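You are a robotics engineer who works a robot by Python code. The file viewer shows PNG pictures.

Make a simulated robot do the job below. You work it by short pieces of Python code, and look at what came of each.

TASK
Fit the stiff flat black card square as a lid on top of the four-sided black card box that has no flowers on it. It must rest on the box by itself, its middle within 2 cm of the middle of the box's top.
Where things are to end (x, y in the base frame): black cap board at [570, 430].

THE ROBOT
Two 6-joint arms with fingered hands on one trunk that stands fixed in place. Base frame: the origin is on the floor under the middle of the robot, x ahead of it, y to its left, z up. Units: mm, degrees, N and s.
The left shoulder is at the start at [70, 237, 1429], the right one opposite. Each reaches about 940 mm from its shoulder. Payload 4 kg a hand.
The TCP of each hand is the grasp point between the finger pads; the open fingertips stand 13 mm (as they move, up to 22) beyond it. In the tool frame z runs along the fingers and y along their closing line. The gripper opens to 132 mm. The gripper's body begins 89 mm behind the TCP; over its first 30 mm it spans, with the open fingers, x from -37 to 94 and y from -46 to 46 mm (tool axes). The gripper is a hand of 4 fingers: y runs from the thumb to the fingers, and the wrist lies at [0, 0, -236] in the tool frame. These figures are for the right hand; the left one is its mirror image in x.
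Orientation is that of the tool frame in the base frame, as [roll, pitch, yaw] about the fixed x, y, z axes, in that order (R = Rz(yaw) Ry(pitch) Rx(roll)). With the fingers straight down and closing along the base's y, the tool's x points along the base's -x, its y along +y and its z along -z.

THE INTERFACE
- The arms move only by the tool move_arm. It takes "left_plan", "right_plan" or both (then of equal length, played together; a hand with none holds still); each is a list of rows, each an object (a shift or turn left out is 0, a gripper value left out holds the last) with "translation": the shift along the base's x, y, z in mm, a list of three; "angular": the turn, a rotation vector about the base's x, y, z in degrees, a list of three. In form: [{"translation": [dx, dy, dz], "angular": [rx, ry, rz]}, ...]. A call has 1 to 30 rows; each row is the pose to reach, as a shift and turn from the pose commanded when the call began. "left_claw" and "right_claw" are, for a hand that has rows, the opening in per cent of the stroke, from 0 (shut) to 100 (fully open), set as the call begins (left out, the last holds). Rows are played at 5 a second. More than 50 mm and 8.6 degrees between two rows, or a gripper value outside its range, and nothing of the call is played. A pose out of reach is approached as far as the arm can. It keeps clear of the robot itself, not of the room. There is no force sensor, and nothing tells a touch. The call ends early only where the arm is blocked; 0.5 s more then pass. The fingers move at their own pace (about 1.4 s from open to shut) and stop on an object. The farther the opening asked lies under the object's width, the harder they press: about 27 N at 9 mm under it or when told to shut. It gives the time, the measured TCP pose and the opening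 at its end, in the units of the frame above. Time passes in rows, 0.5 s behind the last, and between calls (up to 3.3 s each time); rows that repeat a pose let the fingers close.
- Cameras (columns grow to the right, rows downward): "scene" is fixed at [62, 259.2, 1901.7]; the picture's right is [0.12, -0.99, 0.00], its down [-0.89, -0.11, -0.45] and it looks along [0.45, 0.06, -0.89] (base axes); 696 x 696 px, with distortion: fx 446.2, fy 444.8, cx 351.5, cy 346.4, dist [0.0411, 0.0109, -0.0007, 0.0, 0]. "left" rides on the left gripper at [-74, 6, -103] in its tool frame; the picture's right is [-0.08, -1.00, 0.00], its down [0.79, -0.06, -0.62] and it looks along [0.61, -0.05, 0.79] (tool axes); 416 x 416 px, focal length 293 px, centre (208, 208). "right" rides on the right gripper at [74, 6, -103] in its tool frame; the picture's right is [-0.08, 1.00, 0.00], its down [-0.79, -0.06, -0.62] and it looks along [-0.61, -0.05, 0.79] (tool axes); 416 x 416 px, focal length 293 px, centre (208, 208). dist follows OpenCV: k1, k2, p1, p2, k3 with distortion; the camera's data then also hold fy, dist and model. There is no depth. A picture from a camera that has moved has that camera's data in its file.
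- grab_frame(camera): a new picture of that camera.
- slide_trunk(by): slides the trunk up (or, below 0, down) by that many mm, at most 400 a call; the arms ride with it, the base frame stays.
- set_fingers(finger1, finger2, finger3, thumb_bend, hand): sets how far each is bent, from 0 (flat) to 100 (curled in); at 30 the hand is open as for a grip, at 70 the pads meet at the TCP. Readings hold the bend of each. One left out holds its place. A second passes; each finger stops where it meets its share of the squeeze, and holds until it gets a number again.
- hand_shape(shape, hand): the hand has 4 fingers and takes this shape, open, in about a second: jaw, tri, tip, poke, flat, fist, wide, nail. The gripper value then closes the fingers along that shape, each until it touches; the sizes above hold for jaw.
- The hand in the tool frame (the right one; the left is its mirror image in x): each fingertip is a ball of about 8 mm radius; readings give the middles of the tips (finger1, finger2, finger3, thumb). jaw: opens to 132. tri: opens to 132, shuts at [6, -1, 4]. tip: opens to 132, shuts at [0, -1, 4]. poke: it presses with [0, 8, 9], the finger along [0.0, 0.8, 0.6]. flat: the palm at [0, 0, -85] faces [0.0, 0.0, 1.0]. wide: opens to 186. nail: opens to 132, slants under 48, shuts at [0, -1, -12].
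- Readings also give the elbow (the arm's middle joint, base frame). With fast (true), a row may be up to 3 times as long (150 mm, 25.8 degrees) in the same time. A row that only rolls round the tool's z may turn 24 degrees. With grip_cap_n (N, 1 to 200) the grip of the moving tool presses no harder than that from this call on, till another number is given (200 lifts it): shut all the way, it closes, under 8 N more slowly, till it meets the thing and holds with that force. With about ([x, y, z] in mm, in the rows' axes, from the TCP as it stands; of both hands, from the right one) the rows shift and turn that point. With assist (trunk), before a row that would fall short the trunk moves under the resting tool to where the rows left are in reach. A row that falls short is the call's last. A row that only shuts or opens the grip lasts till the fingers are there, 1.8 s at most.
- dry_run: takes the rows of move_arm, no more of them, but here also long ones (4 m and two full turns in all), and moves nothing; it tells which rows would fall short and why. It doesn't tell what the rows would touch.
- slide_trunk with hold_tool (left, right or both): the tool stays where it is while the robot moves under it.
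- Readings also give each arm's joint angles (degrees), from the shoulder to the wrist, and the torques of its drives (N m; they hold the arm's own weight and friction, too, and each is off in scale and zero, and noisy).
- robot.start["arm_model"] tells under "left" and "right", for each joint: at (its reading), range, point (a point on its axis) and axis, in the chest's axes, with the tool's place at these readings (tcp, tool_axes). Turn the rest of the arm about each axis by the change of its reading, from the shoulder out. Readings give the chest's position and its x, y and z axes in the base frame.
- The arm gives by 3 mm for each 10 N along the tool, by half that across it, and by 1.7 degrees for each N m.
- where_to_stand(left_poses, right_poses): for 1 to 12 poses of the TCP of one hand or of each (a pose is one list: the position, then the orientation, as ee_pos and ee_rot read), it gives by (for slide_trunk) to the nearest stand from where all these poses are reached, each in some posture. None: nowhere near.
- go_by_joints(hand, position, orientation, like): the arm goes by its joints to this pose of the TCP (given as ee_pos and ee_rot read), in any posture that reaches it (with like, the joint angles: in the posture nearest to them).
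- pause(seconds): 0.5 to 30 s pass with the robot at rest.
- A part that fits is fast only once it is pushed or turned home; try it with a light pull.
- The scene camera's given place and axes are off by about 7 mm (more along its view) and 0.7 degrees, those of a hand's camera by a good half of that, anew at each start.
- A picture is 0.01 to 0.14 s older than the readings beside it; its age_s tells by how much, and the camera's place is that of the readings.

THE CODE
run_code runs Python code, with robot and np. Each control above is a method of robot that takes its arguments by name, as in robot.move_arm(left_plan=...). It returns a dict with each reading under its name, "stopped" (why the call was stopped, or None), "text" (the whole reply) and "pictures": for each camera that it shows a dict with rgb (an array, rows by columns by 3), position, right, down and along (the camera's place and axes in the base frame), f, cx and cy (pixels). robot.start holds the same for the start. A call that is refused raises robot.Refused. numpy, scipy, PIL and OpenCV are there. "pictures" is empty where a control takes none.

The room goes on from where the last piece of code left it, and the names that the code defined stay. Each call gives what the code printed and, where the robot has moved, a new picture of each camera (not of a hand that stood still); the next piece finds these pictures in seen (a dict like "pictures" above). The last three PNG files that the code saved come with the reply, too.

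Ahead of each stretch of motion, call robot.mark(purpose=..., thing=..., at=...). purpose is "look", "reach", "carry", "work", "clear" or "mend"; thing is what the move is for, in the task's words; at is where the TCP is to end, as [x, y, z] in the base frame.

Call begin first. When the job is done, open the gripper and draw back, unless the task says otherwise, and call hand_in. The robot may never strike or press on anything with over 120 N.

Request:
begin()

```text
The code runs in /workdir/runs/start0.
time_s: 0.0
left_ee_pos: [273.8, 851.4, 982.8]
left_ee_rot: [-179.9, -0.2, 180.0]
left_finger_gap: 131.8
left_shape: jaw
left_bend: [30.0, 30.0, 30.0, 30.0]
left_fingertips: [[-23.7, 74.7, 5.8], [-0.1, 74.0, 4.4], [23.4, 73.8, 5.6], [0.1, -76.5, 4.3]]
left_joint angles: [-5.7, 73.0, 0.0, 39.4, 83.5, -73.3, 39.5]
left_joint torques: [6.79, 26.12, -1.33, 1.1, -0.16, 0.16, 0.1]
left_elbow: [92.7, 579.1, 1321.1]
right_ee_pos: [699.7, -237.5, 1111.5]
right_ee_rot: [-179.9, 0.0, -179.9]
right_finger_gap: 131.9
right_shape: jaw
right_bend: [30.0, 30.0, 30.0, 30.0]
right_fingertips: [[23.1, 74.1, 5.3], [0.1, 74.0, 5.3], [-23.4, 74.1, 5.1], [-0.3, -75.3, 4.9]]
right_joint angles: [52.7, 0.0, 0.0, 61.4, 0.0, -114.2, -90.0]
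right_joint torques: [24.84, -1.14, -0.36, 6.0, 0.25, -0.09, 0.45]
right_elbow: [374.0, -236.4, 1238.1]
trunk travel left (down, up): [-911.0, 29.0]
chest position: [0.5, 0.4, 1428.8]
chest axes: [[1.0, -0.0001, -0.0003], [0.0001, 1.0, -0.0002], [0.0003, 0.0002, 1.0]]
at 0 s; pictures: scene, right, left
```

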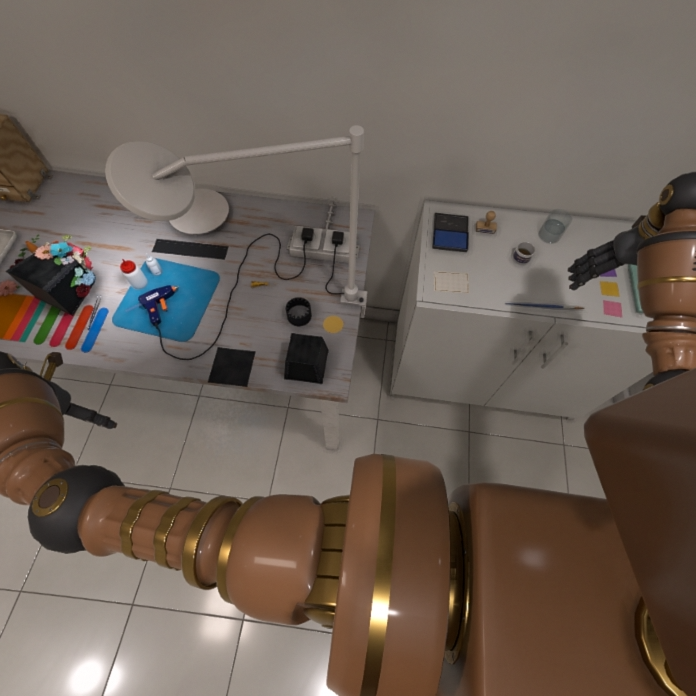

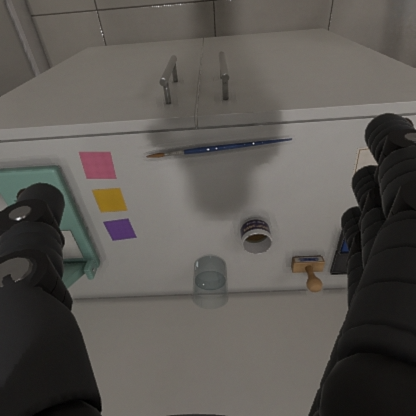

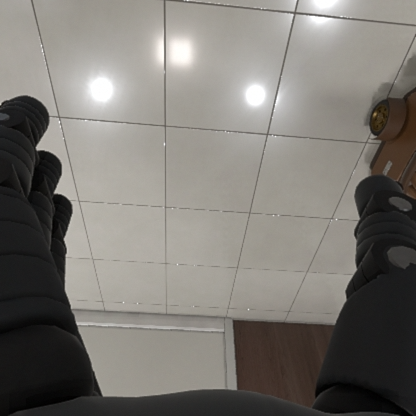

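```python
from PIL import Image
import cv2
print(robot.start.keys())
p=robot.start['pictures']['scene']
print({k:v for k,v in p.items() if k!='rgb'})
im=Image.fromarray(p['rgb'])
im.crop((190,280,370,420)).resize((1260,980),Image.BICUBIC).save('c1.png')
a=np.array(im.crop((190,280,370,420)).resize((1260,980),Image.BICUBIC)).astype(float)
Image.fromarray((255*(a/255)**0.5).astype('uint8')).save('c2.png')
im.crop((0,100,400,460)).resize((1200,1080),Image.BICUBIC).save('c3.png')
print(robot.start['arm_model'])
```

```text
dict_keys(['stopped', 'text', 'time_s', 'left_ee_pos', 'left_ee_rot', 'left_finger_gap', 'left_shape', 'left_bend', 'left_fingertips', 'left_joint angles', 'left_joint torques', 'left_elbow', 'right_ee_pos', 'right_ee_rot', 'right_finger_gap', 'right_shape', 'right_bend', 'right_fingertips', 'right_joint angles', 'right_joint torques', 'right_elbow', 'trunk travel left (down, up)', 'chest position', 'chest axes', 'pictures', 'arm_model'])
{'position': array([  62. ,  259.2, 1901.7]), 'right': array([ 0.1222, -0.9925,  0.    ]), 'down': array([-0.8855, -0.109 , -0.4517]), 'along': array([ 0.4483,  0.0552, -0.8922]), 'f': 446.2, 'cx': 351.5, 'cy': 346.4, 'fy': 444.8, 'dist': array([ 0.0411,  0.0109, -0.0007,  0.    ,  0.    ]), 'model': 'radial', 'age_s': 0.087}
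{'left': {'at': [-5.71, 73.02, 0.0, 39.4, 83.5, -73.27, 39.5], 'range': [[-66.0, 170.0], [-23.0, 147.0], [0.0, 0.0], [2.0, 144.0], [-164.0, 164.0], [-115.0, 115.0], [-172.0, 172.0]], 'point': [[69.6, 163.5, 0.3], [69.6, 236.5, 0.3], [66.5, 339.3, -30.9], [90.3, 579.3, -106.9], [132.3, 679.1, -141.7], [273.8, 850.8, -208.4], [273.8, 850.8, -263.4]], 'axis': [[0.0, -1.0, -0.0002], [0.9951, 0.0, -0.0993], [0.0, 0.0, 0.0], [-0.0949, -0.2919, -0.9517], [-0.6092, -0.7391, 0.2874], [0.7715, -0.6362, -0.0008], [0.0003, -0.0009, 1.0]], 'slides': [False, False, False, False, False, False, False], 'tcp': [273.7, 851.0, -444.8], 'tool_axes': [[-1.0, 0.0001, 0.0003], [0.0001, 1.0, 0.0009], [-0.0003, 0.0009, -1.0]]}, 'right': {'at': [52.73, 0.01, 0.0, 61.44, 0.01, -114.17, -89.98], 'range': [[-66.0, 170.0], [-23.0, 147.0], [0.0, 0.0], [2.0, 144.0], [-164.0, 164.0], [-115.0, 115.0], [-172.0, 172.0]], 'point': [[69.6, -164.0, 0.2], [69.6, -236.9, 0.2], [155.1, -236.9, -64.9], [373.8, -237.0, -191.8], [486.3, -237.0, -175.6], [698.2, -237.0, -80.4], [698.2, -237.0, -135.4]], 'axis': [[0.0, -1.0, -0.0002], [-0.6054, 0.0001, -0.7959], [0.0, 0.0, 0.0], [-0.0001, -1.0, -0.0001], [0.9122, -0.0001, 0.4097], [0.0, -1.0, -0.0002], [0.0003, 0.0002, -1.0]], 'slides': [False, False, False, False, False, False, False], 'tcp': [698.3, -236.9, -316.8], 'tool_axes': [[-1.0, 0.0003, -0.0003], [0.0003, 1.0, 0.0002], [0.0003, 0.0002, -1.0]]}}
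at 0 s; pictures: c1.png, c2.png, c3.png
```

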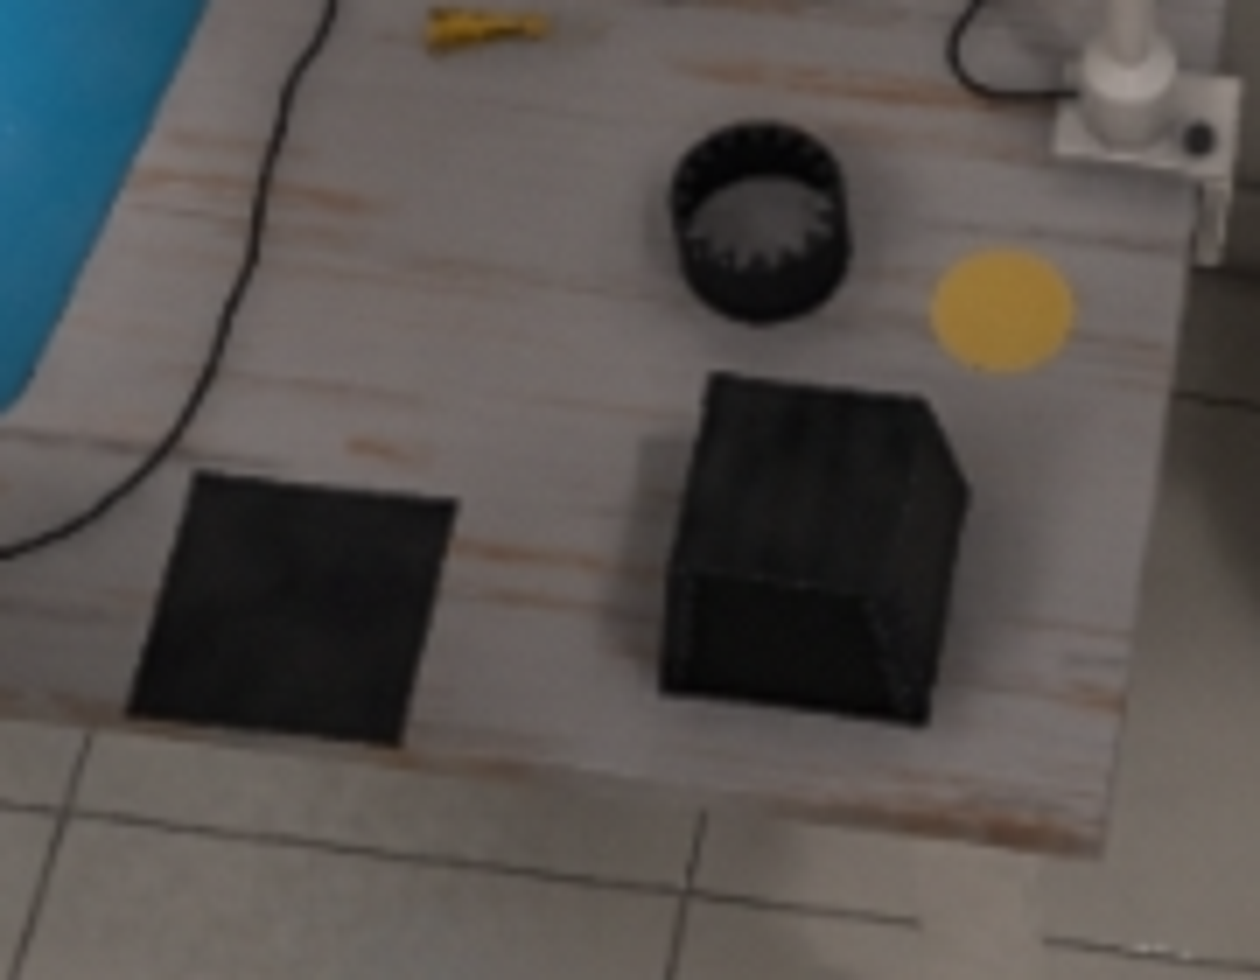

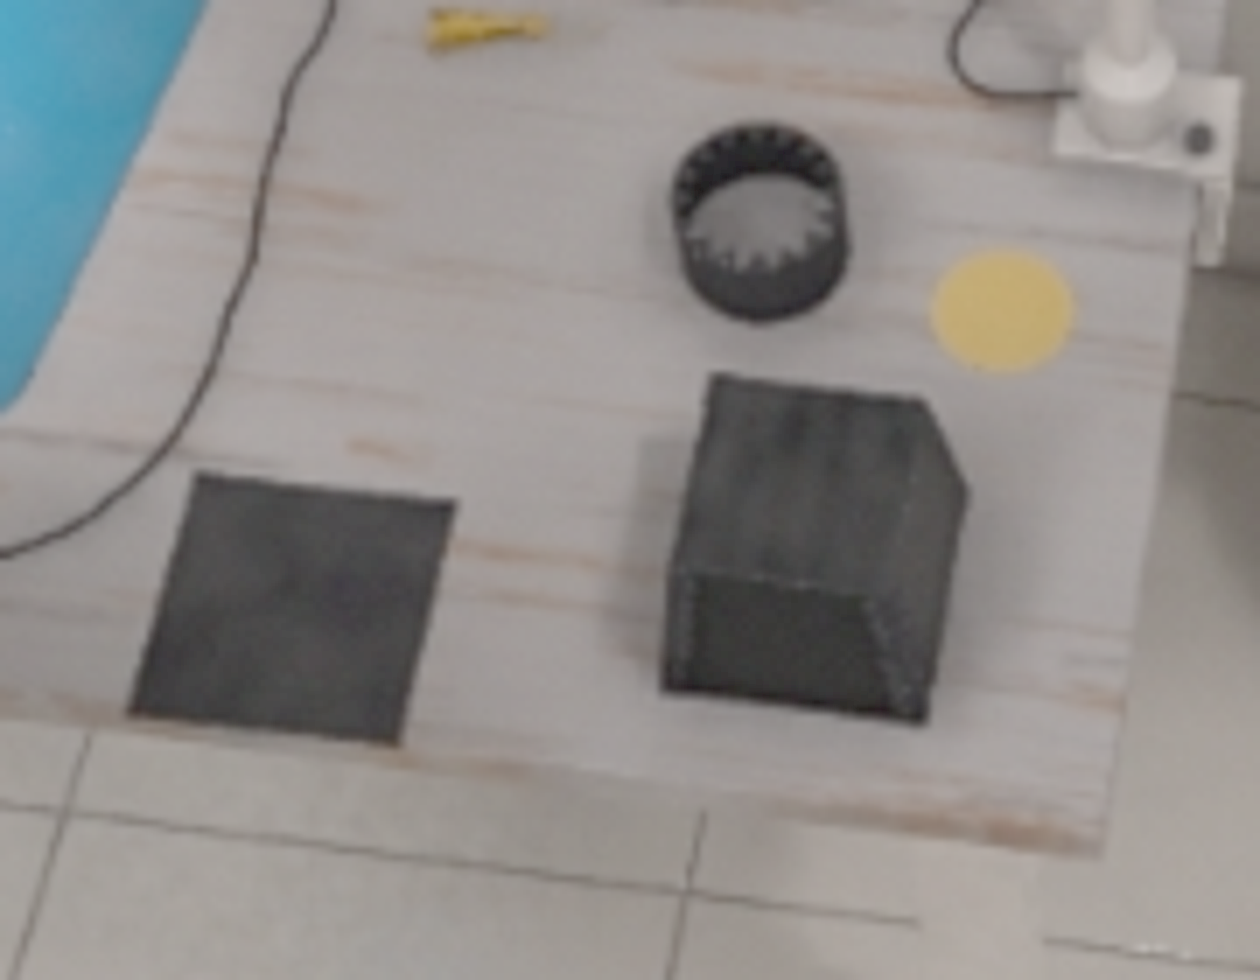

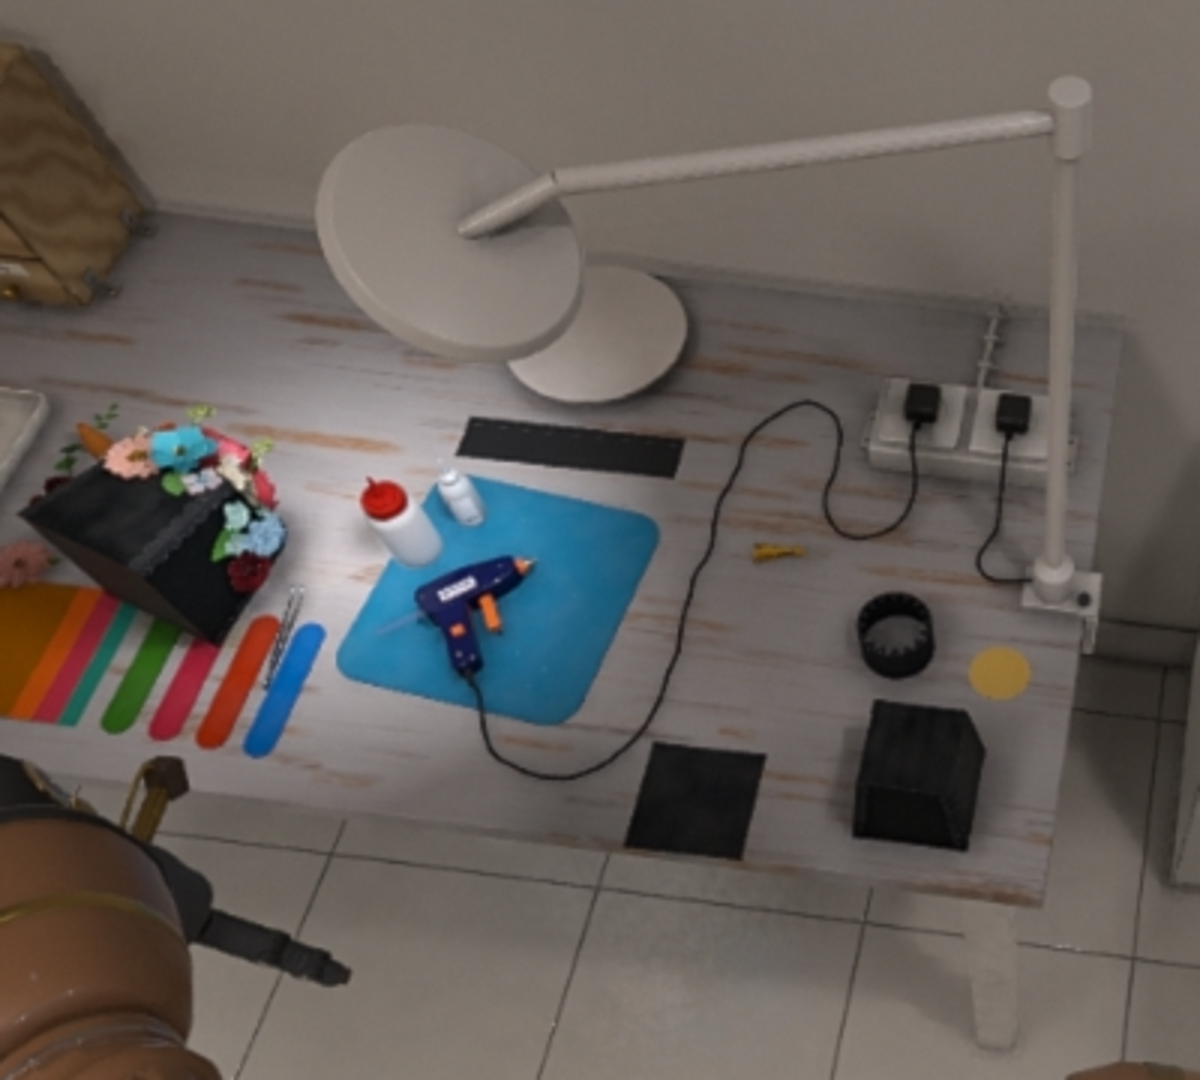

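```python
def ray(p,u,v):
    K=np.array([[p['f'],0,p['cx']],[0,p.get('fy',p['f']),p['cy']],[0,0,1]])
    d=np.array(p.get('dist',np.zeros(5)),float)
    n=cv2.undistortPoints(np.array([[[u,v]]],float),K,d)[0,0]
    r=n[0]*np.array(p['right'])+n[1]*np.array(p['down'])+np.array(p['along'])
    return np.array(p['position'],float),r/np.linalg.norm(r)
def onz(p,u,v,z):
    o,r=ray(p,u,v); return o+r*(z-o[2])/r[2]
def proj(p,X):
    X=np.atleast_2d(np.array(X,float))-np.array(p['position'])
    c=np.stack([X@p['right'],X@p['down'],X@p['along']],1)
    K=np.array([[p['f'],0,p['cx']],[0,p.get('fy',p['f']),p['cy']],[0,0,1]])
    d=np.array(p.get('dist',np.zeros(5)),float)
    return cv2.projectPoints(c,np.zeros(3),np.zeros(3),K,d)[0][:,0]
fr=[robot.grab_frame(camera='scene') for i in range(8)]
print(fr[0].keys())
S0=fr[0]['pictures']['scene']
avg=np.mean([f['pictures']['scene']['rgb'].astype(float) for f in fr],0)
def zoom(a,box,s,g=1.0,gain=1.0):
    x0,y0,x1,y1=box
    c=cv2.resize(np.array(a,float)[y0:y1,x0:x1],None,fx=s,fy=s,interpolation=cv2.INTER_CUBIC)
    return Image.fromarray((255*np.clip(c*gain/255,0,1)**g).astype('uint8'))
zoom(avg,(275,325,340,390),16,0.8,3.5).save('c1.png')
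zoom(avg,(200,340,265,400),16,0.8,1.6).save('c2.png')
f=lambda x,y:(190+x/7-0.5,280+y/7-0.5)
card=[f(195,472),f(459,499),f(402,748),f(126,715)]
top=[f(712,373),f(922,398),f(868,595),f(675,570)]
bot=[f(968,490),f(928,724),f(660,692)]
for z in (700,725,750,775,800):
    print(z,'card',[onz(S0,*c,z)[:2].round() for c in card]);print('  bot',[onz(S0,*c,z)[:2].round() for c in bot]); print('  corner',onz(S0,*f(1103,858),z).round())
for z in (800,825,850,875,900):
    print(z,'top',[onz(S0,*c,z)[:2].round() for c in top])
```

```text
dict_keys(['stopped', 'text', 'taken', 'pictures'])
700 card [array([615., 733.]), array([616., 619.]), array([501., 617.]), array([501., 733.])]
  bot [array([647., 403.]), array([537., 404.]), array([538., 516.])]
  corner [488. 324. 700.]
725 card [array([603., 724.]), array([604., 611.]), array([491., 609.]), array([492., 723.])]
  bot [array([635., 400.]), array([527., 401.]), array([528., 511.])]
  corner [479. 323. 725.]
750 card [array([592., 714.]), array([593., 604.]), array([482., 602.]), array([483., 713.])]
  bot [array([622., 397.]), array([518., 398.]), array([518., 506.])]
  corner [470. 322. 750.]
775 card [array([580., 704.]), array([581., 596.]), array([473., 594.]), array([474., 703.])]
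  bot [array([610., 394.]), array([508., 395.]), array([508., 500.])]
  corner [461. 320. 775.]
800 card [array([569., 694.]), array([570., 589.]), array([464., 587.]), array([465., 693.])]
  bot [array([598., 391.]), array([498., 392.]), array([498., 495.])]
  corner [453. 319. 800.]
800 top [array([638., 501.]), array([637., 415.]), array([548., 423.]), array([550., 499.])]
825 top [array([624., 495.]), array([624., 412.]), array([537., 419.]), array([539., 494.])]
850 top [array([611., 490.]), array([610., 408.]), array([526., 415.]), array([528., 488.])]
875 top [array([598., 484.]), array([597., 405.]), array([515., 412.]), array([516., 483.])]
900 top [array([585., 479.]), array([584., 401.]), array([504., 408.]), array([505., 477.])]
at 0 s; pictures: c1.png, c2.png
```

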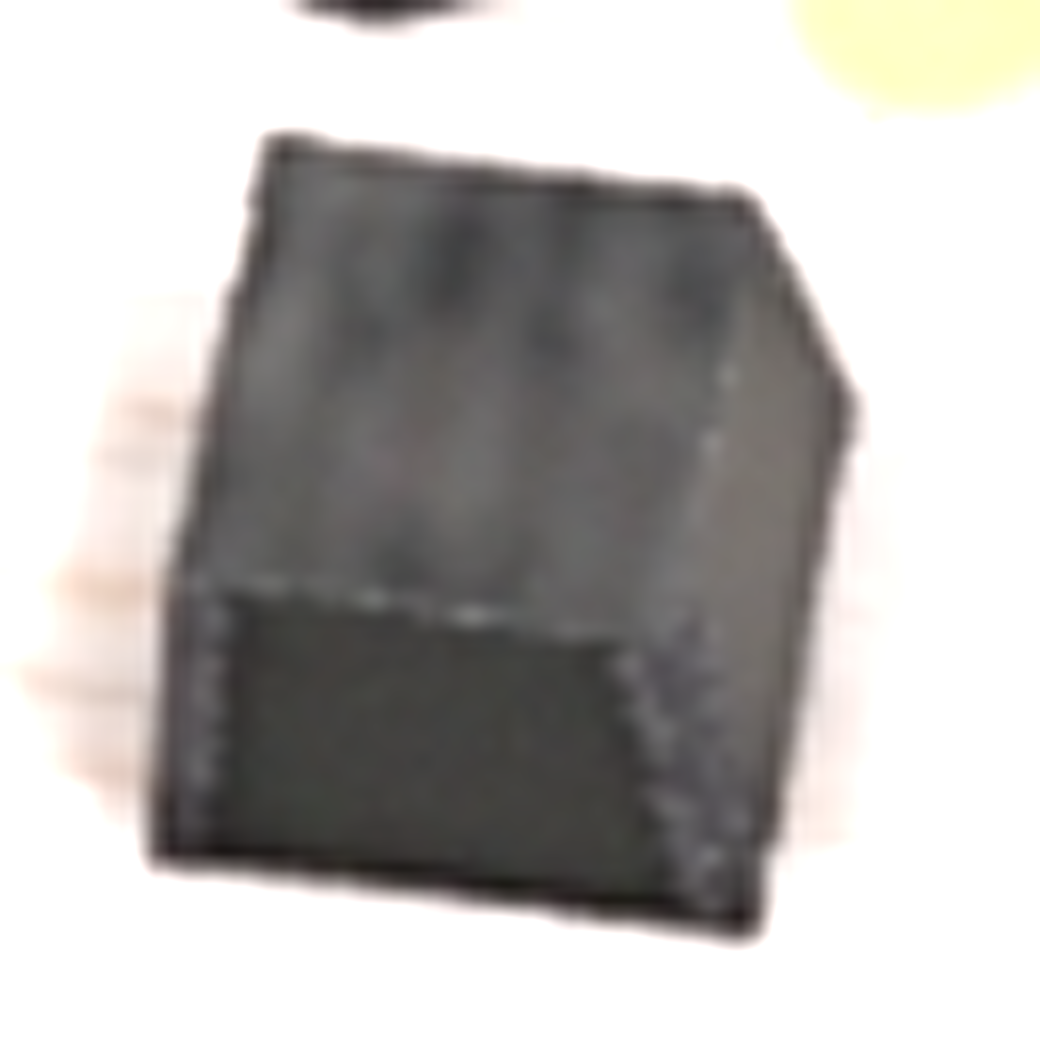

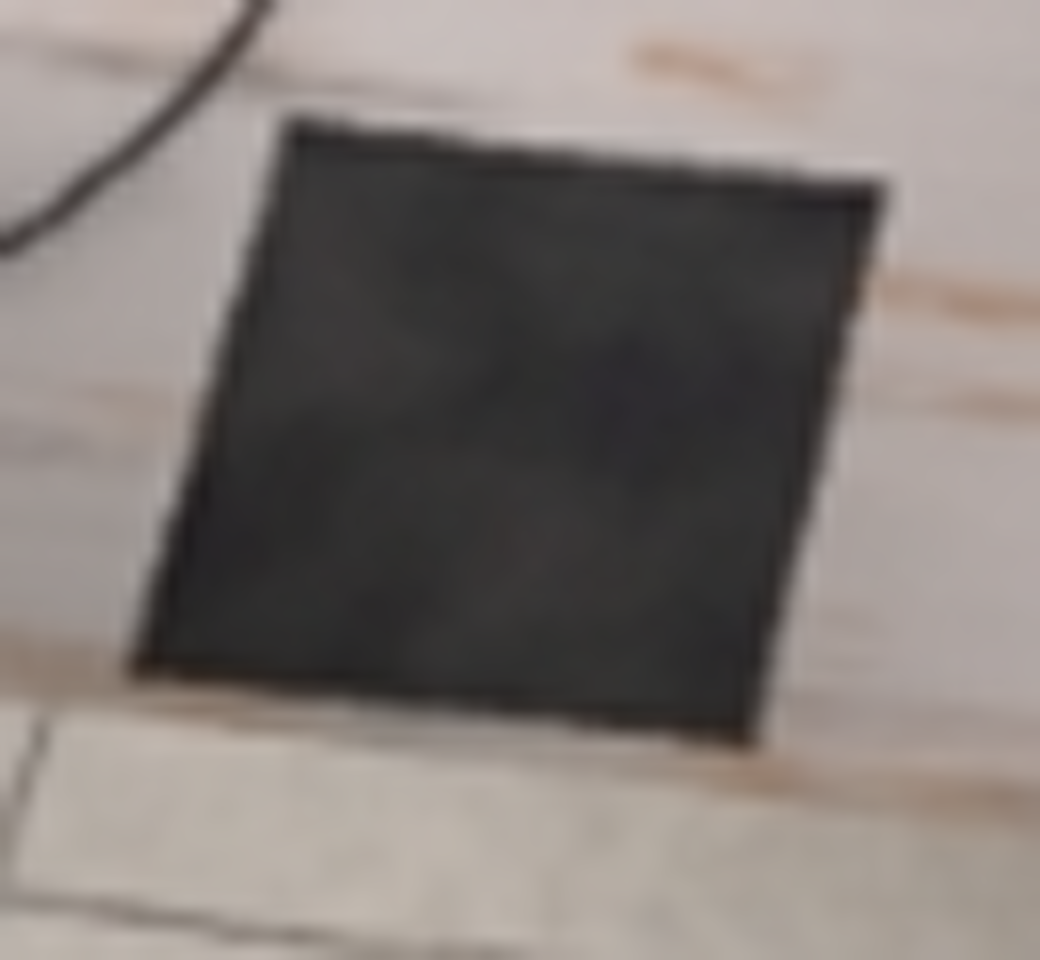

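```python
from scipy.spatial.transform import Rotation as Rot
from scipy.optimize import least_squares
def tri(obs):
    A=np.zeros((3,3));b=np.zeros(3)
    for p,u,v in obs:
        o,r=ray(p,u,v);M=np.eye(3)-np.outer(r,r);A+=M;b+=M@o
    X=np.linalg.solve(A,b)
    return X,[ (proj(p,X)[0]-[u,v]).round(1) for p,u,v in obs]
R0=robot.start['pictures']['right']
for a,b in [((612.5,308.5),(98,165)),((609,288),(110,200)),((506,303),(293,140)),((524,248),(257,242))]:
    print(tri([(S0,*a),(R0,*b)]))
def tips(r,h):
    R=Rot.from_euler('xyz',r[h+'_ee_rot'],degrees=True).as_matrix()
    return np.array(r[h+'_ee_pos'])+np.array(r[h+'_fingertips'])@R.T
print(proj(S0,tips(robot.start,'left')),proj(S0,tips(robot.start,'right')))
zoom(avg,(80,395,130,445),16,0.7).save('c1.png')
zoom(avg,(555,245,615,305),16,0.7).save('c2.png')
AM=robot.start['arm_model']['left']
def fk(q,chest_z=1428.8,AM=AM):
    R=np.eye(3);t=np.zeros(3);pts=[]
    for i in range(7):
        ax=np.array(AM['axis'][i]);p=np.array(AM['point'][i])
        pts.append(R@p+t+[0.5,0.4,chest_z])
        if np.linalg.norm(ax)<.5: continue
        Ri=Rot.from_rotvec(ax/np.linalg.norm(ax)*np.radians(q[i]-AM['at'][i])).as_matrix()
        t=t+R@(p-Ri@p);R=R@Ri
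    return R@np.array(AM['tcp'])+t+[0.5,0.4,chest_z],R@np.array(AM['tool_axes']).T,pts
lo=np.array([r[0] for r in AM['range']]);hi=np.array([r[1] for r in AM['range']]);idx=[0,1,3,4,5,6]
def ik(P,R,q0,cz):
    def res(x):
        q=np.zeros(7);q[idx]=x;p,r,_=fk(q,cz)
        return np.r_[p-P,200*Rot.from_matrix(r@R.T).as_rotvec()]
    s=least_squares(res,np.clip(np.array(q0)[idx],lo[idx]+.01,hi[idx]-.01),bounds=(lo[idx],hi[idx]))
    q=np.zeros(7);q[idx]=s.x;return q,np.linalg.norm(s.fun)
RH=np.array([[0,1,0],[0,0,1],[1,0,0]],float).T
def Rp(pitch=0,yaw=0): return Rot.from_euler('yz',[pitch,yaw],degrees=True).as_matrix()@RH
q0=robot.start['left_joint angles']
for dz in (-150,-200,-250,-300):
    for P,pt in [((520,645,752),0),((520,645,752),25),((455,645,752),0),((400,645,752),0),((520,435,840),0),((440,435,840),0)]:
        q,e=ik(np.array(P,float),Rp(pt),q0,1428.8+dz);print(dz,P,pt,q.round(),round(e,1),fk(q,1428.8+dz)[2][3].round())
```

```text
(array([ 941.99484759, -502.87156096,  627.85550349]), [array([1.9, 1.2]), array([2.8, 1.3])])
(array([1111.31081116, -560.42863421,  519.97756181]), [array([-0.2, -0.5]), array([-0.3, -0.5])])
(array([ 839.80472731, -110.25420723,  764.40329722]), [array([-0.2, -1.5]), array([-0.8, -2.7])])
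(array([1036.90906205, -165.86540498,  792.18577161]), [array([ 1. , -2.6]), array([ 0.4, -4.2])])
[[ 53.5836591  410.32555711]
 [ 48.51146489 420.83583449]
 [ 43.84550453 431.91908682]
 [119.55719603 428.75826087]] [[583.83116358 281.37827024]
 [582.74521109 272.61841897]
 [581.61304418 263.78633302]
 [657.01388576 278.50790232]]
-150 (520, 645, 752) 0 [10. 36.  0. 21. -6. 62. 39.] 0.0 [ 149.  449. 1000.]
-150 (520, 645, 752) 25 [ -11.   47.    0.   61.  152.  -22. -107.] 0.0 [  54.  501. 1035.]
-150 (455, 645, 752) 0 [-7. 39.  0. 38.  5. 58. 36.] 0.0 [ 66. 462. 999.]
-150 (400, 645, 752) 0 [-17.  41.   0.  44.  13.  60.  33.] 0.0 [  20.  470. 1010.]
-150 (520, 435, 840) 0 [-24.  32.   0.  93.  36.  22.  -4.] 0.0 [-25. 428. 990.]
-150 (440, 435, 840) 0 [-38.  37.   0. 100.  46.  30. -11.] 0.0 [ -80.  450. 1032.]
-200 (520, 645, 752) 0 [-7. 42.  0. 49.  6. 46. 38.] 0.0 [ 70. 478. 962.]
-200 (520, 645, 752) 25 [ -19.   56.    0.   72.  162.  -16. -107.] 0.0 [  33.  533. 1028.]
-200 (455, 645, 752) 0 [-20.  46.   0.  57.  19.  49.  31.] 0.0 [ 15. 493. 983.]
-200 (400, 645, 752) 0 [-29.  48.   0.  61.  27.  53.  27.] 0.0 [ -21.  502. 1004.]
-200 (520, 435, 840) 0 [-28.  39.   0. 103.  62.  20. -24.] 0.0 [-33. 463. 969.]
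-200 (440, 435, 840) 0 [-43.  46.   0. 109.  67.  32. -26.] 0.0 [ -78.  494. 1026.]
-250 (520, 645, 752) 0 [-16.  49.   0.  64.  20.  39.  33.] 0.0 [ 36. 508. 946.]
-250 (520, 645, 752) 25 [-24.  65.   0.  79. 164. -11. -99.] 13.5 [  36.  562. 1029.]
-250 (455, 645, 752) 0 [-30.  54.   0.  70.  35.  44.  23.] 0.0 [ -8. 527. 981.]
-250 (400, 645, 752) 0 [-41.  57.   0.  74.  45.  51.  18.] 0.0 [ -33.  538. 1012.]
-250 (520, 435, 840) 0 [-32.  49.   0. 111.  87.  24. -43.] 0.0 [-29. 506. 962.]
-250 (440, 435, 840) 0 [-51.  61.   0. 118.  87.  43. -37.] 0.0 [ -45.  551. 1046.]
-300 (520, 645, 752) 0 [-25.  58.   0.  74.  38.  35.  23.] 0.0 [ 19. 542. 945.]
-300 (520, 645, 752) 25 [-50.  90.   0.  87.  82.  26.   8.] 5.9 [  90.  595. 1105.]
-300 (455, 645, 752) 0 [-42.  66.   0.  80.  57.  47.  12.] 0.0 [  -4.  565. 1000.]
-300 (400, 645, 752) 0 [-57.  73.   0.  84.  69.  59.   7.] 0.0 [  -2.  579. 1045.]
-300 (520, 435, 840) 0 [-38.  64.   0. 119. 105.  34. -50.] 0.0 [ -3. 558. 984.]
-300 (440, 435, 840) 0 [-66.  90.   0. 125. 104.  72. -37.] 9.4 [  83.  595. 1101.]
at 0 s; pictures: c1.png, c2.png
```

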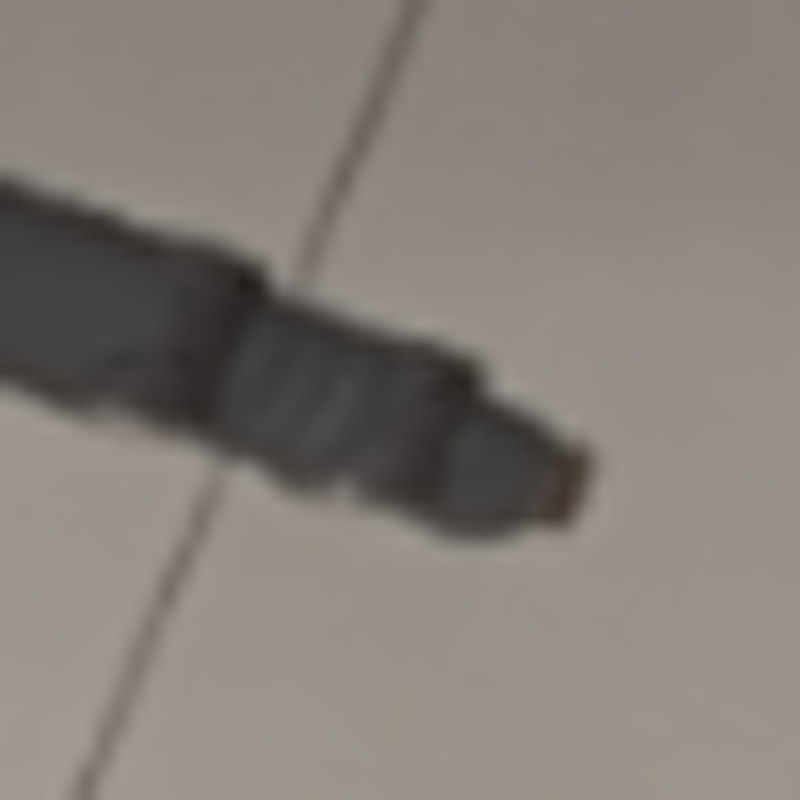

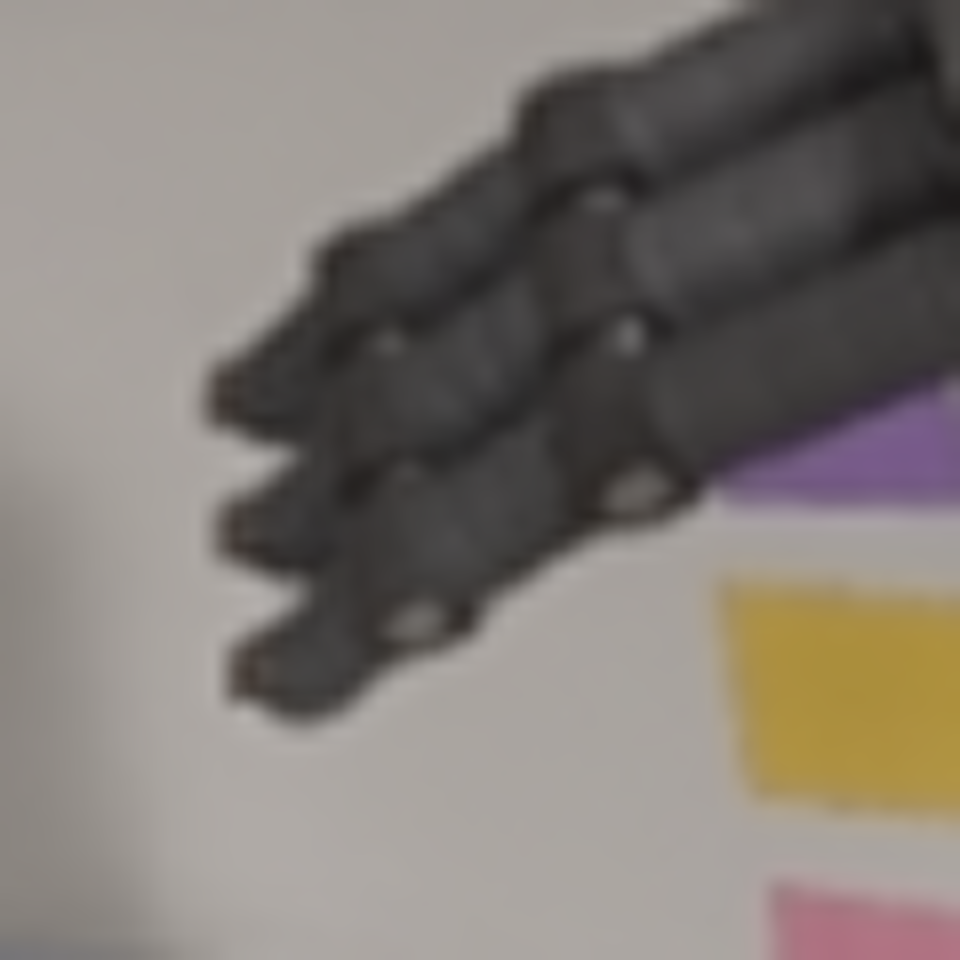

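```python
def adj(p,rv,dt=(0,0,0)):
    R=Rot.from_rotvec(np.radians(rv)).as_matrix();q=dict(p)
    for k in('right','down','along'): q[k]=R@np.array(p[k])
    q['position']=np.array(p['position'])+dt;return q
Xs=np.vstack([tips(robot.start,'left')[3],tips(robot.start,'right')[:3]])
us=np.array([[110.1,424.5],[573.3,286],[572.3,277.5],[571.3,269]])
w=np.array([1,.6,.6,.6])[:,None]
s=least_squares(lambda x:np.r_[((proj(adj(S0,x[:3],x[3:]),Xs)-us)*w).ravel()/0.7,x[:3]/0.7,x[3:]/6],np.zeros(6))
print(s.x,s.fun.round(1));SC=adj(S0,s.x[:3],s.x[3:])
for a,b in [((612.5,308.5),(98,165)),((609,288),(110,200)),((506,303),(293,140)),((524,248),(257,242))]:
    print(tri([(SC,*a),(R0,*b)]))
for z in (725,750,775):
    print(z,'card',[onz(SC,*c,z)[:2].round() for c in card]);print('  bot',[onz(SC,*c,z)[:2].round() for c in bot]); print('  corner',onz(SC,*f(1103,858),z).round())
for z in (825,850,875):
    print(z,'top',[onz(SC,*c,z)[:2].round() for c in top])
for z in (750,800,850): print(onz(R0,200,120,z).round(),onz(SC,560,318,z).round())
```

```text
[-1.17272688 -0.14670131  0.48483732 -3.20645598 -3.21646626  6.16863035] [-0.1  0.2  0.1  0.   0.2 -0.1  0.2 -0.3 -1.7 -0.2  0.7 -0.5 -0.5  1. ]
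(array([ 844.46986173, -425.57930074,  803.50751519]), [array([0., 0.]), array([0., 0.])])
(array([ 922.24400175, -430.41524145,  794.04773151]), [array([0.1, 0.4]), array([0.4, 0.7])])
(array([ 821.39111905, -121.10646178,  807.25576221]), [array([-0.1, -0.8]), array([-0.5, -1.5])])
(array([1012.06103908, -172.14945336,  828.83685781]), [array([-0. ,  0.1]), array([-0. ,  0.1])])
725 card [array([598., 700.]), array([601., 589.]), array([488., 586.]), array([487., 698.])]
  bot [array([636., 378.]), array([528., 378.]), array([527., 488.])]
  corner [481. 299. 725.]
750 card [array([587., 691.]), array([590., 582.]), array([479., 579.]), array([478., 689.])]
  bot [array([623., 376.]), array([518., 375.]), array([517., 483.])]
  corner [472. 299. 750.]
775 card [array([576., 681.]), array([578., 574.]), array([470., 572.]), array([469., 679.])]
  bot [array([611., 373.]), array([508., 373.]), array([507., 478.])]
  corner [463. 298. 775.]
825 top [array([624., 475.]), array([624., 392.]), array([537., 398.]), array([537., 473.])]
850 top [array([611., 470.]), array([611., 389.]), array([526., 395.]), array([526., 468.])]
875 top [array([598., 465.]), array([598., 386.]), array([515., 392.]), array([515., 463.])]
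[ 804. -259.  750.] [ 827. -300.  750.]
[ 785. -256.  800.] [ 793. -276.  800.]
[ 766. -253.  850.] [ 760. -252.  850.]
at 0 s; pictures: none, as the robot has not moved
```

```python
eH=Rot.from_matrix(RH).as_euler('xyz',degrees=True);print(eH)
dz=-170;cz=1428.8+dz
qa=np.array(q0)
for P in [(400,625,830),(525,635,752),(490,635,752),(452,635,752),(452,635,800),(452,635,880),(480,530,880),(508,430,875),(508,430,850),(430,430,850)]:
    qa,e=ik(np.array(P,float),RH,[0,40,0,40,0,55,35],cz);print(P,qa.round(),round(e,1),fk(qa,cz)[2][3].round())
qg,_=ik(np.array([400,625,830.]),RH,[0,40,0,40,0,55,35],cz)
for t in np.linspace(0,1,11):
    p,r,_=fk(np.array(q0)*(1-t)+qg*t,cz)
    pts=np.array([[0,82,13],[0,-85,13],[-94,0,-100],[40,82,13],[-40,82,13]])@r.T+p
    print(round(t,1),p.round(),r[:,2].round(2),'maxx',pts[:,0].max().round(),'minz',pts[:,2].min().round())
print(robot.where_to_stand(left_poses=[[525,635,752,*eH],[452,635,752,*eH],[508,430,850,*eH],[452,635,880,*eH]])['text'])
```

```text
[90.  0. 90.]
(400, 625, 830) [-42.  57.   0.  77.  47.  50.  14.] 0.0 [ -39.  536. 1092.]
(525, 635, 752) [-0. 38.  0. 39.  0. 51. 38.] 0.0 [ 99. 459. 977.]
(490, 635, 752) [-8. 40.  0. 45.  7. 51. 35.] 0.0 [ 63. 467. 982.]
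(452, 635, 752) [-15.  41.   0.  50.  13.  52.  33.] 0.0 [ 30. 474. 991.]
(452, 635, 800) [-25.  48.   0.  65.  26.  46.  26.] 0.0 [  -3.  505. 1030.]
(452, 635, 880) [-43.  66.   0.  82.  59.  47.  10.] 0.0 [  -7.  564. 1131.]
(480, 530, 880) [-39.  58.   0.  97.  66.  36. -11.] 0.0 [ -26.  540. 1092.]
(508, 430, 875) [-31.  40.   0. 105.  66.  21. -28.] 0.0 [ -42.  468. 1008.]
(508, 430, 850) [-29.  36.   0. 101.  53.  21. -18.] 0.0 [-41. 449. 991.]
(430, 430, 850) [-43.  42.   0. 107.  58.  32. -21.] 0.0 [ -88.  474. 1040.]
0.0 [274. 851. 814.] [-0.  0. -1.] maxx 368.0 minz 801.0
0.1 [291. 871. 789.] [ 0.06  0.16 -0.99] maxx 378.0 minz 762.0
0.2 [311. 883. 770.] [ 0.15  0.29 -0.94] maxx 386.0 minz 731.0
0.3 [335. 885. 758.] [ 0.27  0.39 -0.88] maxx 403.0 minz 707.0
0.4 [359. 876. 752.] [ 0.41  0.44 -0.8 ] maxx 432.0 minz 691.0
0.5 [383. 855. 751.] [ 0.55  0.45 -0.7 ] maxx 455.0 minz 681.0
0.6 [402. 823. 755.] [ 0.69  0.42 -0.59] maxx 471.0 minz 679.0
0.7 [416. 782. 765.] [ 0.82  0.34 -0.46] maxx 476.0 minz 684.0
0.8 [421. 733. 781.] [ 0.92  0.24 -0.32] maxx 468.0 minz 696.0
0.9 [416. 679. 803.] [ 0.98  0.12 -0.17] maxx 447.0 minz 717.0
1.0 [400. 625. 830.] [ 1.  0. -0.] maxx 413.0 minz 745.0
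by: -200.0
at 0 s; pictures: scene
```

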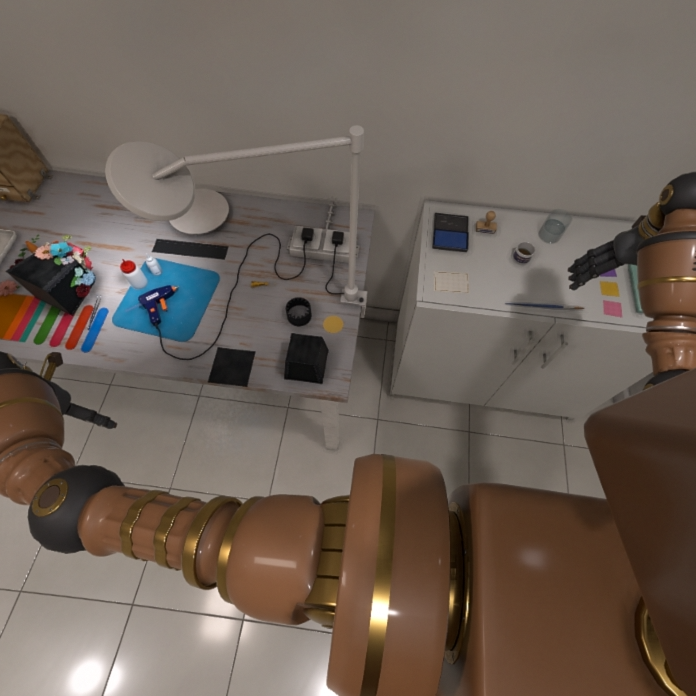

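```python
robot.mark(purpose='reach',thing='black card square',at=[400,625,825])
qg,_=ik(np.array([400,625,995.]),RH,[0,40,0,40,0,55,35],1428.8);print(qg)
r=robot.go_by_joints(hand='left',position=[400,625,995],orientation=[90,0,90],like=[float(x) for x in qg])
print(r['text'])
LA=robot.grab_frame(camera='left')['pictures']['left']; rA=r
Image.fromarray(LA['rgb']).resize((832,832),Image.BICUBIC).save('c1.png')
if r['stopped'] is None and np.linalg.norm(np.array(r['left_ee_pos'])-[400,625,995])<15:
    r=robot.slide_trunk(by=-170);print(r['text'])
```

```text
[-41.01451286  55.52860556   0.          76.13319898  44.96927002
  49.92819227  14.9737146 ]
time_s: 4.2
left_ee_pos: [400.3, 625.5, 993.9]
left_ee_rot: [90.1, 0.2, 89.9]
left_finger_gap: 131.9
left_shape: jaw
left_bend: [30.0, 30.0, 30.0, 30.0]
left_fingertips: [[-23.7, 74.7, 5.8], [-0.1, 74.0, 4.4], [23.4, 73.8, 5.6], [0.1, -76.5, 4.3]]
left_joint angles: [-41.0, 55.6, 0.0, 76.1, 44.9, 49.9, 15.3]
left_joint torques: [1.56, 13.71, -1.22, 1.91, -0.02, 1.17, 0.11]
left_elbow: [-40.9, 530.9, 1255.0]
right_ee_pos: [699.4, -237.5, 1111.6]
right_ee_rot: [-179.9, 0.0, -179.9]
right_finger_gap: 131.9
right_shape: jaw
right_bend: [30.0, 30.0, 30.0, 30.0]
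right_fingertips: [[23.1, 74.1, 5.3], [0.1, 74.0, 5.3], [-23.4, 74.1, 5.1], [-0.3, -75.3, 4.9]]
right_joint angles: [52.7, 0.0, 0.0, 61.5, 0.0, -114.2, -90.0]
right_joint torques: [24.64, -0.25, -0.39, 5.66, 0.21, 0.01, 0.45]
right_elbow: [376.2, -236.4, 1235.8]
trunk travel left (down, up): [-911.0, 29.0]
chest position: [0.5, 0.3, 1428.8]
chest axes: [[1.0, -0.0001, -0.0003], [0.0001, 1.0, -0.0001], [0.0003, 0.0001, 1.0]]
time_s: 6.9
left_ee_pos: [400.4, 624.6, 824.8]
left_ee_rot: [90.1, 0.2, 89.9]
left_finger_gap: 131.9
left_shape: jaw
left_bend: [30.0, 30.0, 30.0, 30.0]
left_fingertips: [[-23.7, 74.7, 5.8], [-0.1, 74.0, 4.4], [23.4, 73.8, 5.6], [0.1, -76.5, 4.3]]
left_joint angles: [-41.0, 55.7, 0.0, 76.1, 45.0, 49.9, 15.3]
left_joint torques: [1.61, 13.63, -1.09, 2.02, -0.09, 1.04, 0.13]
left_elbow: [-36.8, 533.5, 1083.3]
right_ee_pos: [698.1, -236.2, 942.1]
right_ee_rot: [-179.9, 0.0, -179.9]
right_finger_gap: 131.9
right_shape: jaw
right_bend: [30.0, 30.0, 30.0, 30.0]
right_fingertips: [[23.1, 74.1, 5.3], [0.1, 74.0, 5.3], [-23.4, 74.1, 5.1], [-0.3, -75.3, 4.9]]
right_joint angles: [52.8, 0.0, 0.0, 61.4, 0.0, -114.2, -90.0]
right_joint torques: [24.23, -0.8, -0.36, 5.59, 0.26, 0.08, 0.39]
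right_elbow: [373.2, -236.7, 1065.1]
trunk travel left (down, up): [-741.0, 199.0]
chest position: [-0.3, -0.9, 1258.2]
chest axes: [[1.0, -0.0001, 0.0], [0.0001, 1.0, 0.0], [0.0, 0.0, 1.0]]
at 7 s; pictures: scene, right, left, c1.png
```

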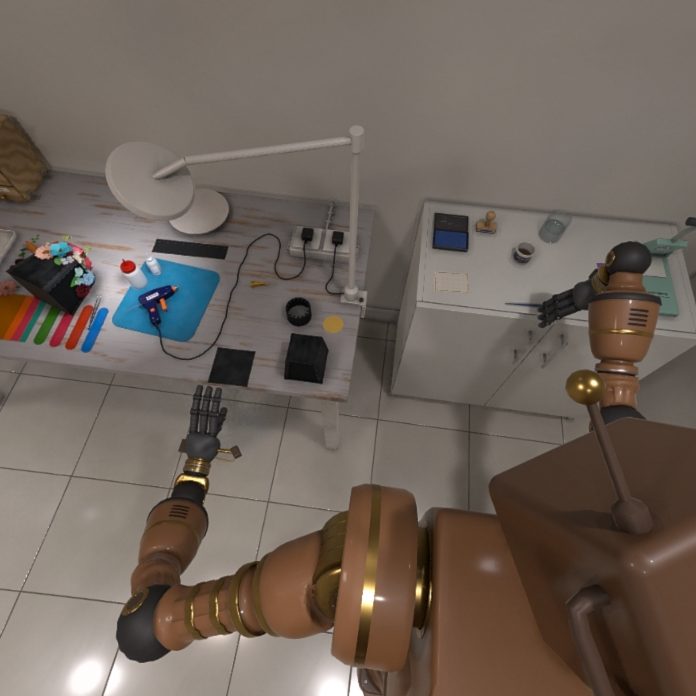

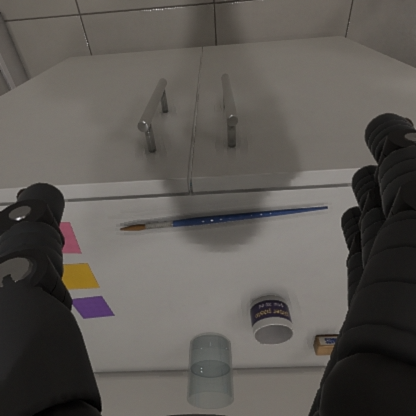

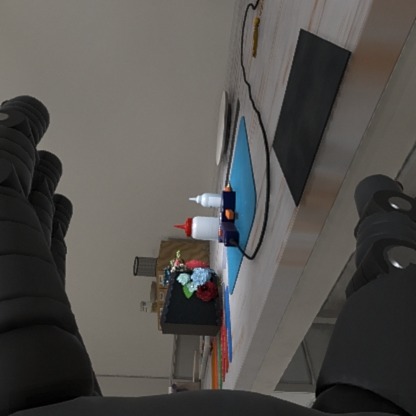

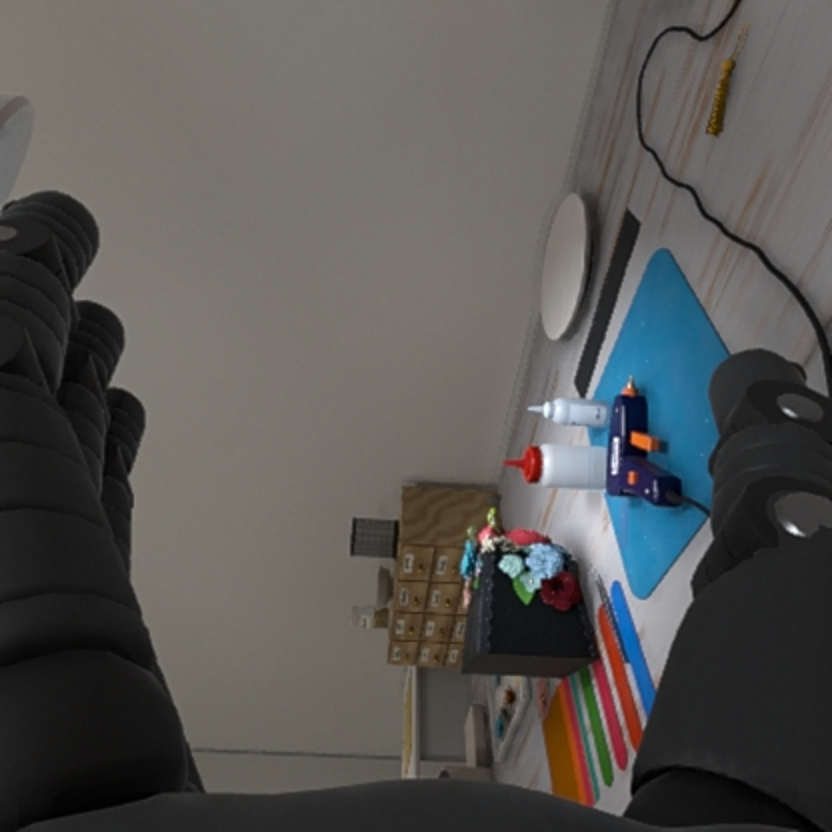

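```python
def avgpic(cam,n=6):
    fs=[robot.grab_frame(camera=cam)['pictures'][cam] for i in range(n)]
    p=dict(fs[0]);p['rgb']=np.mean([x['rgb'].astype(float) for x in fs],0);return p
LB=avgpic('left');SB=avgpic('scene');rB=r
print({k:v for k,v in LB.items() if k!='rgb'})
zoom(LB['rgb'],(256,0,416,220),5,0.7,1.3).save('c1.png')
zoom(SB['rgb'],(175,335,275,475),8,0.7,1.2).save('c2.png')
zoom(LB['rgb'],(0,0,416,416),2.5,0.6,1.2).save('c3.png')
```

```text
{'position': array([296.5, 550.9, 831.7]), 'right': array([-0.0021, -0.079 , -0.9968]), 'down': array([-0.615 ,  0.7861, -0.0611]), 'along': array([ 0.7885,  0.6129, -0.0502]), 'f': 293.0, 'cx': 208.0, 'cy': 208.0, 'age_s': 0.094}
at 7 s; pictures: c1.png, c2.png, c3.png
```

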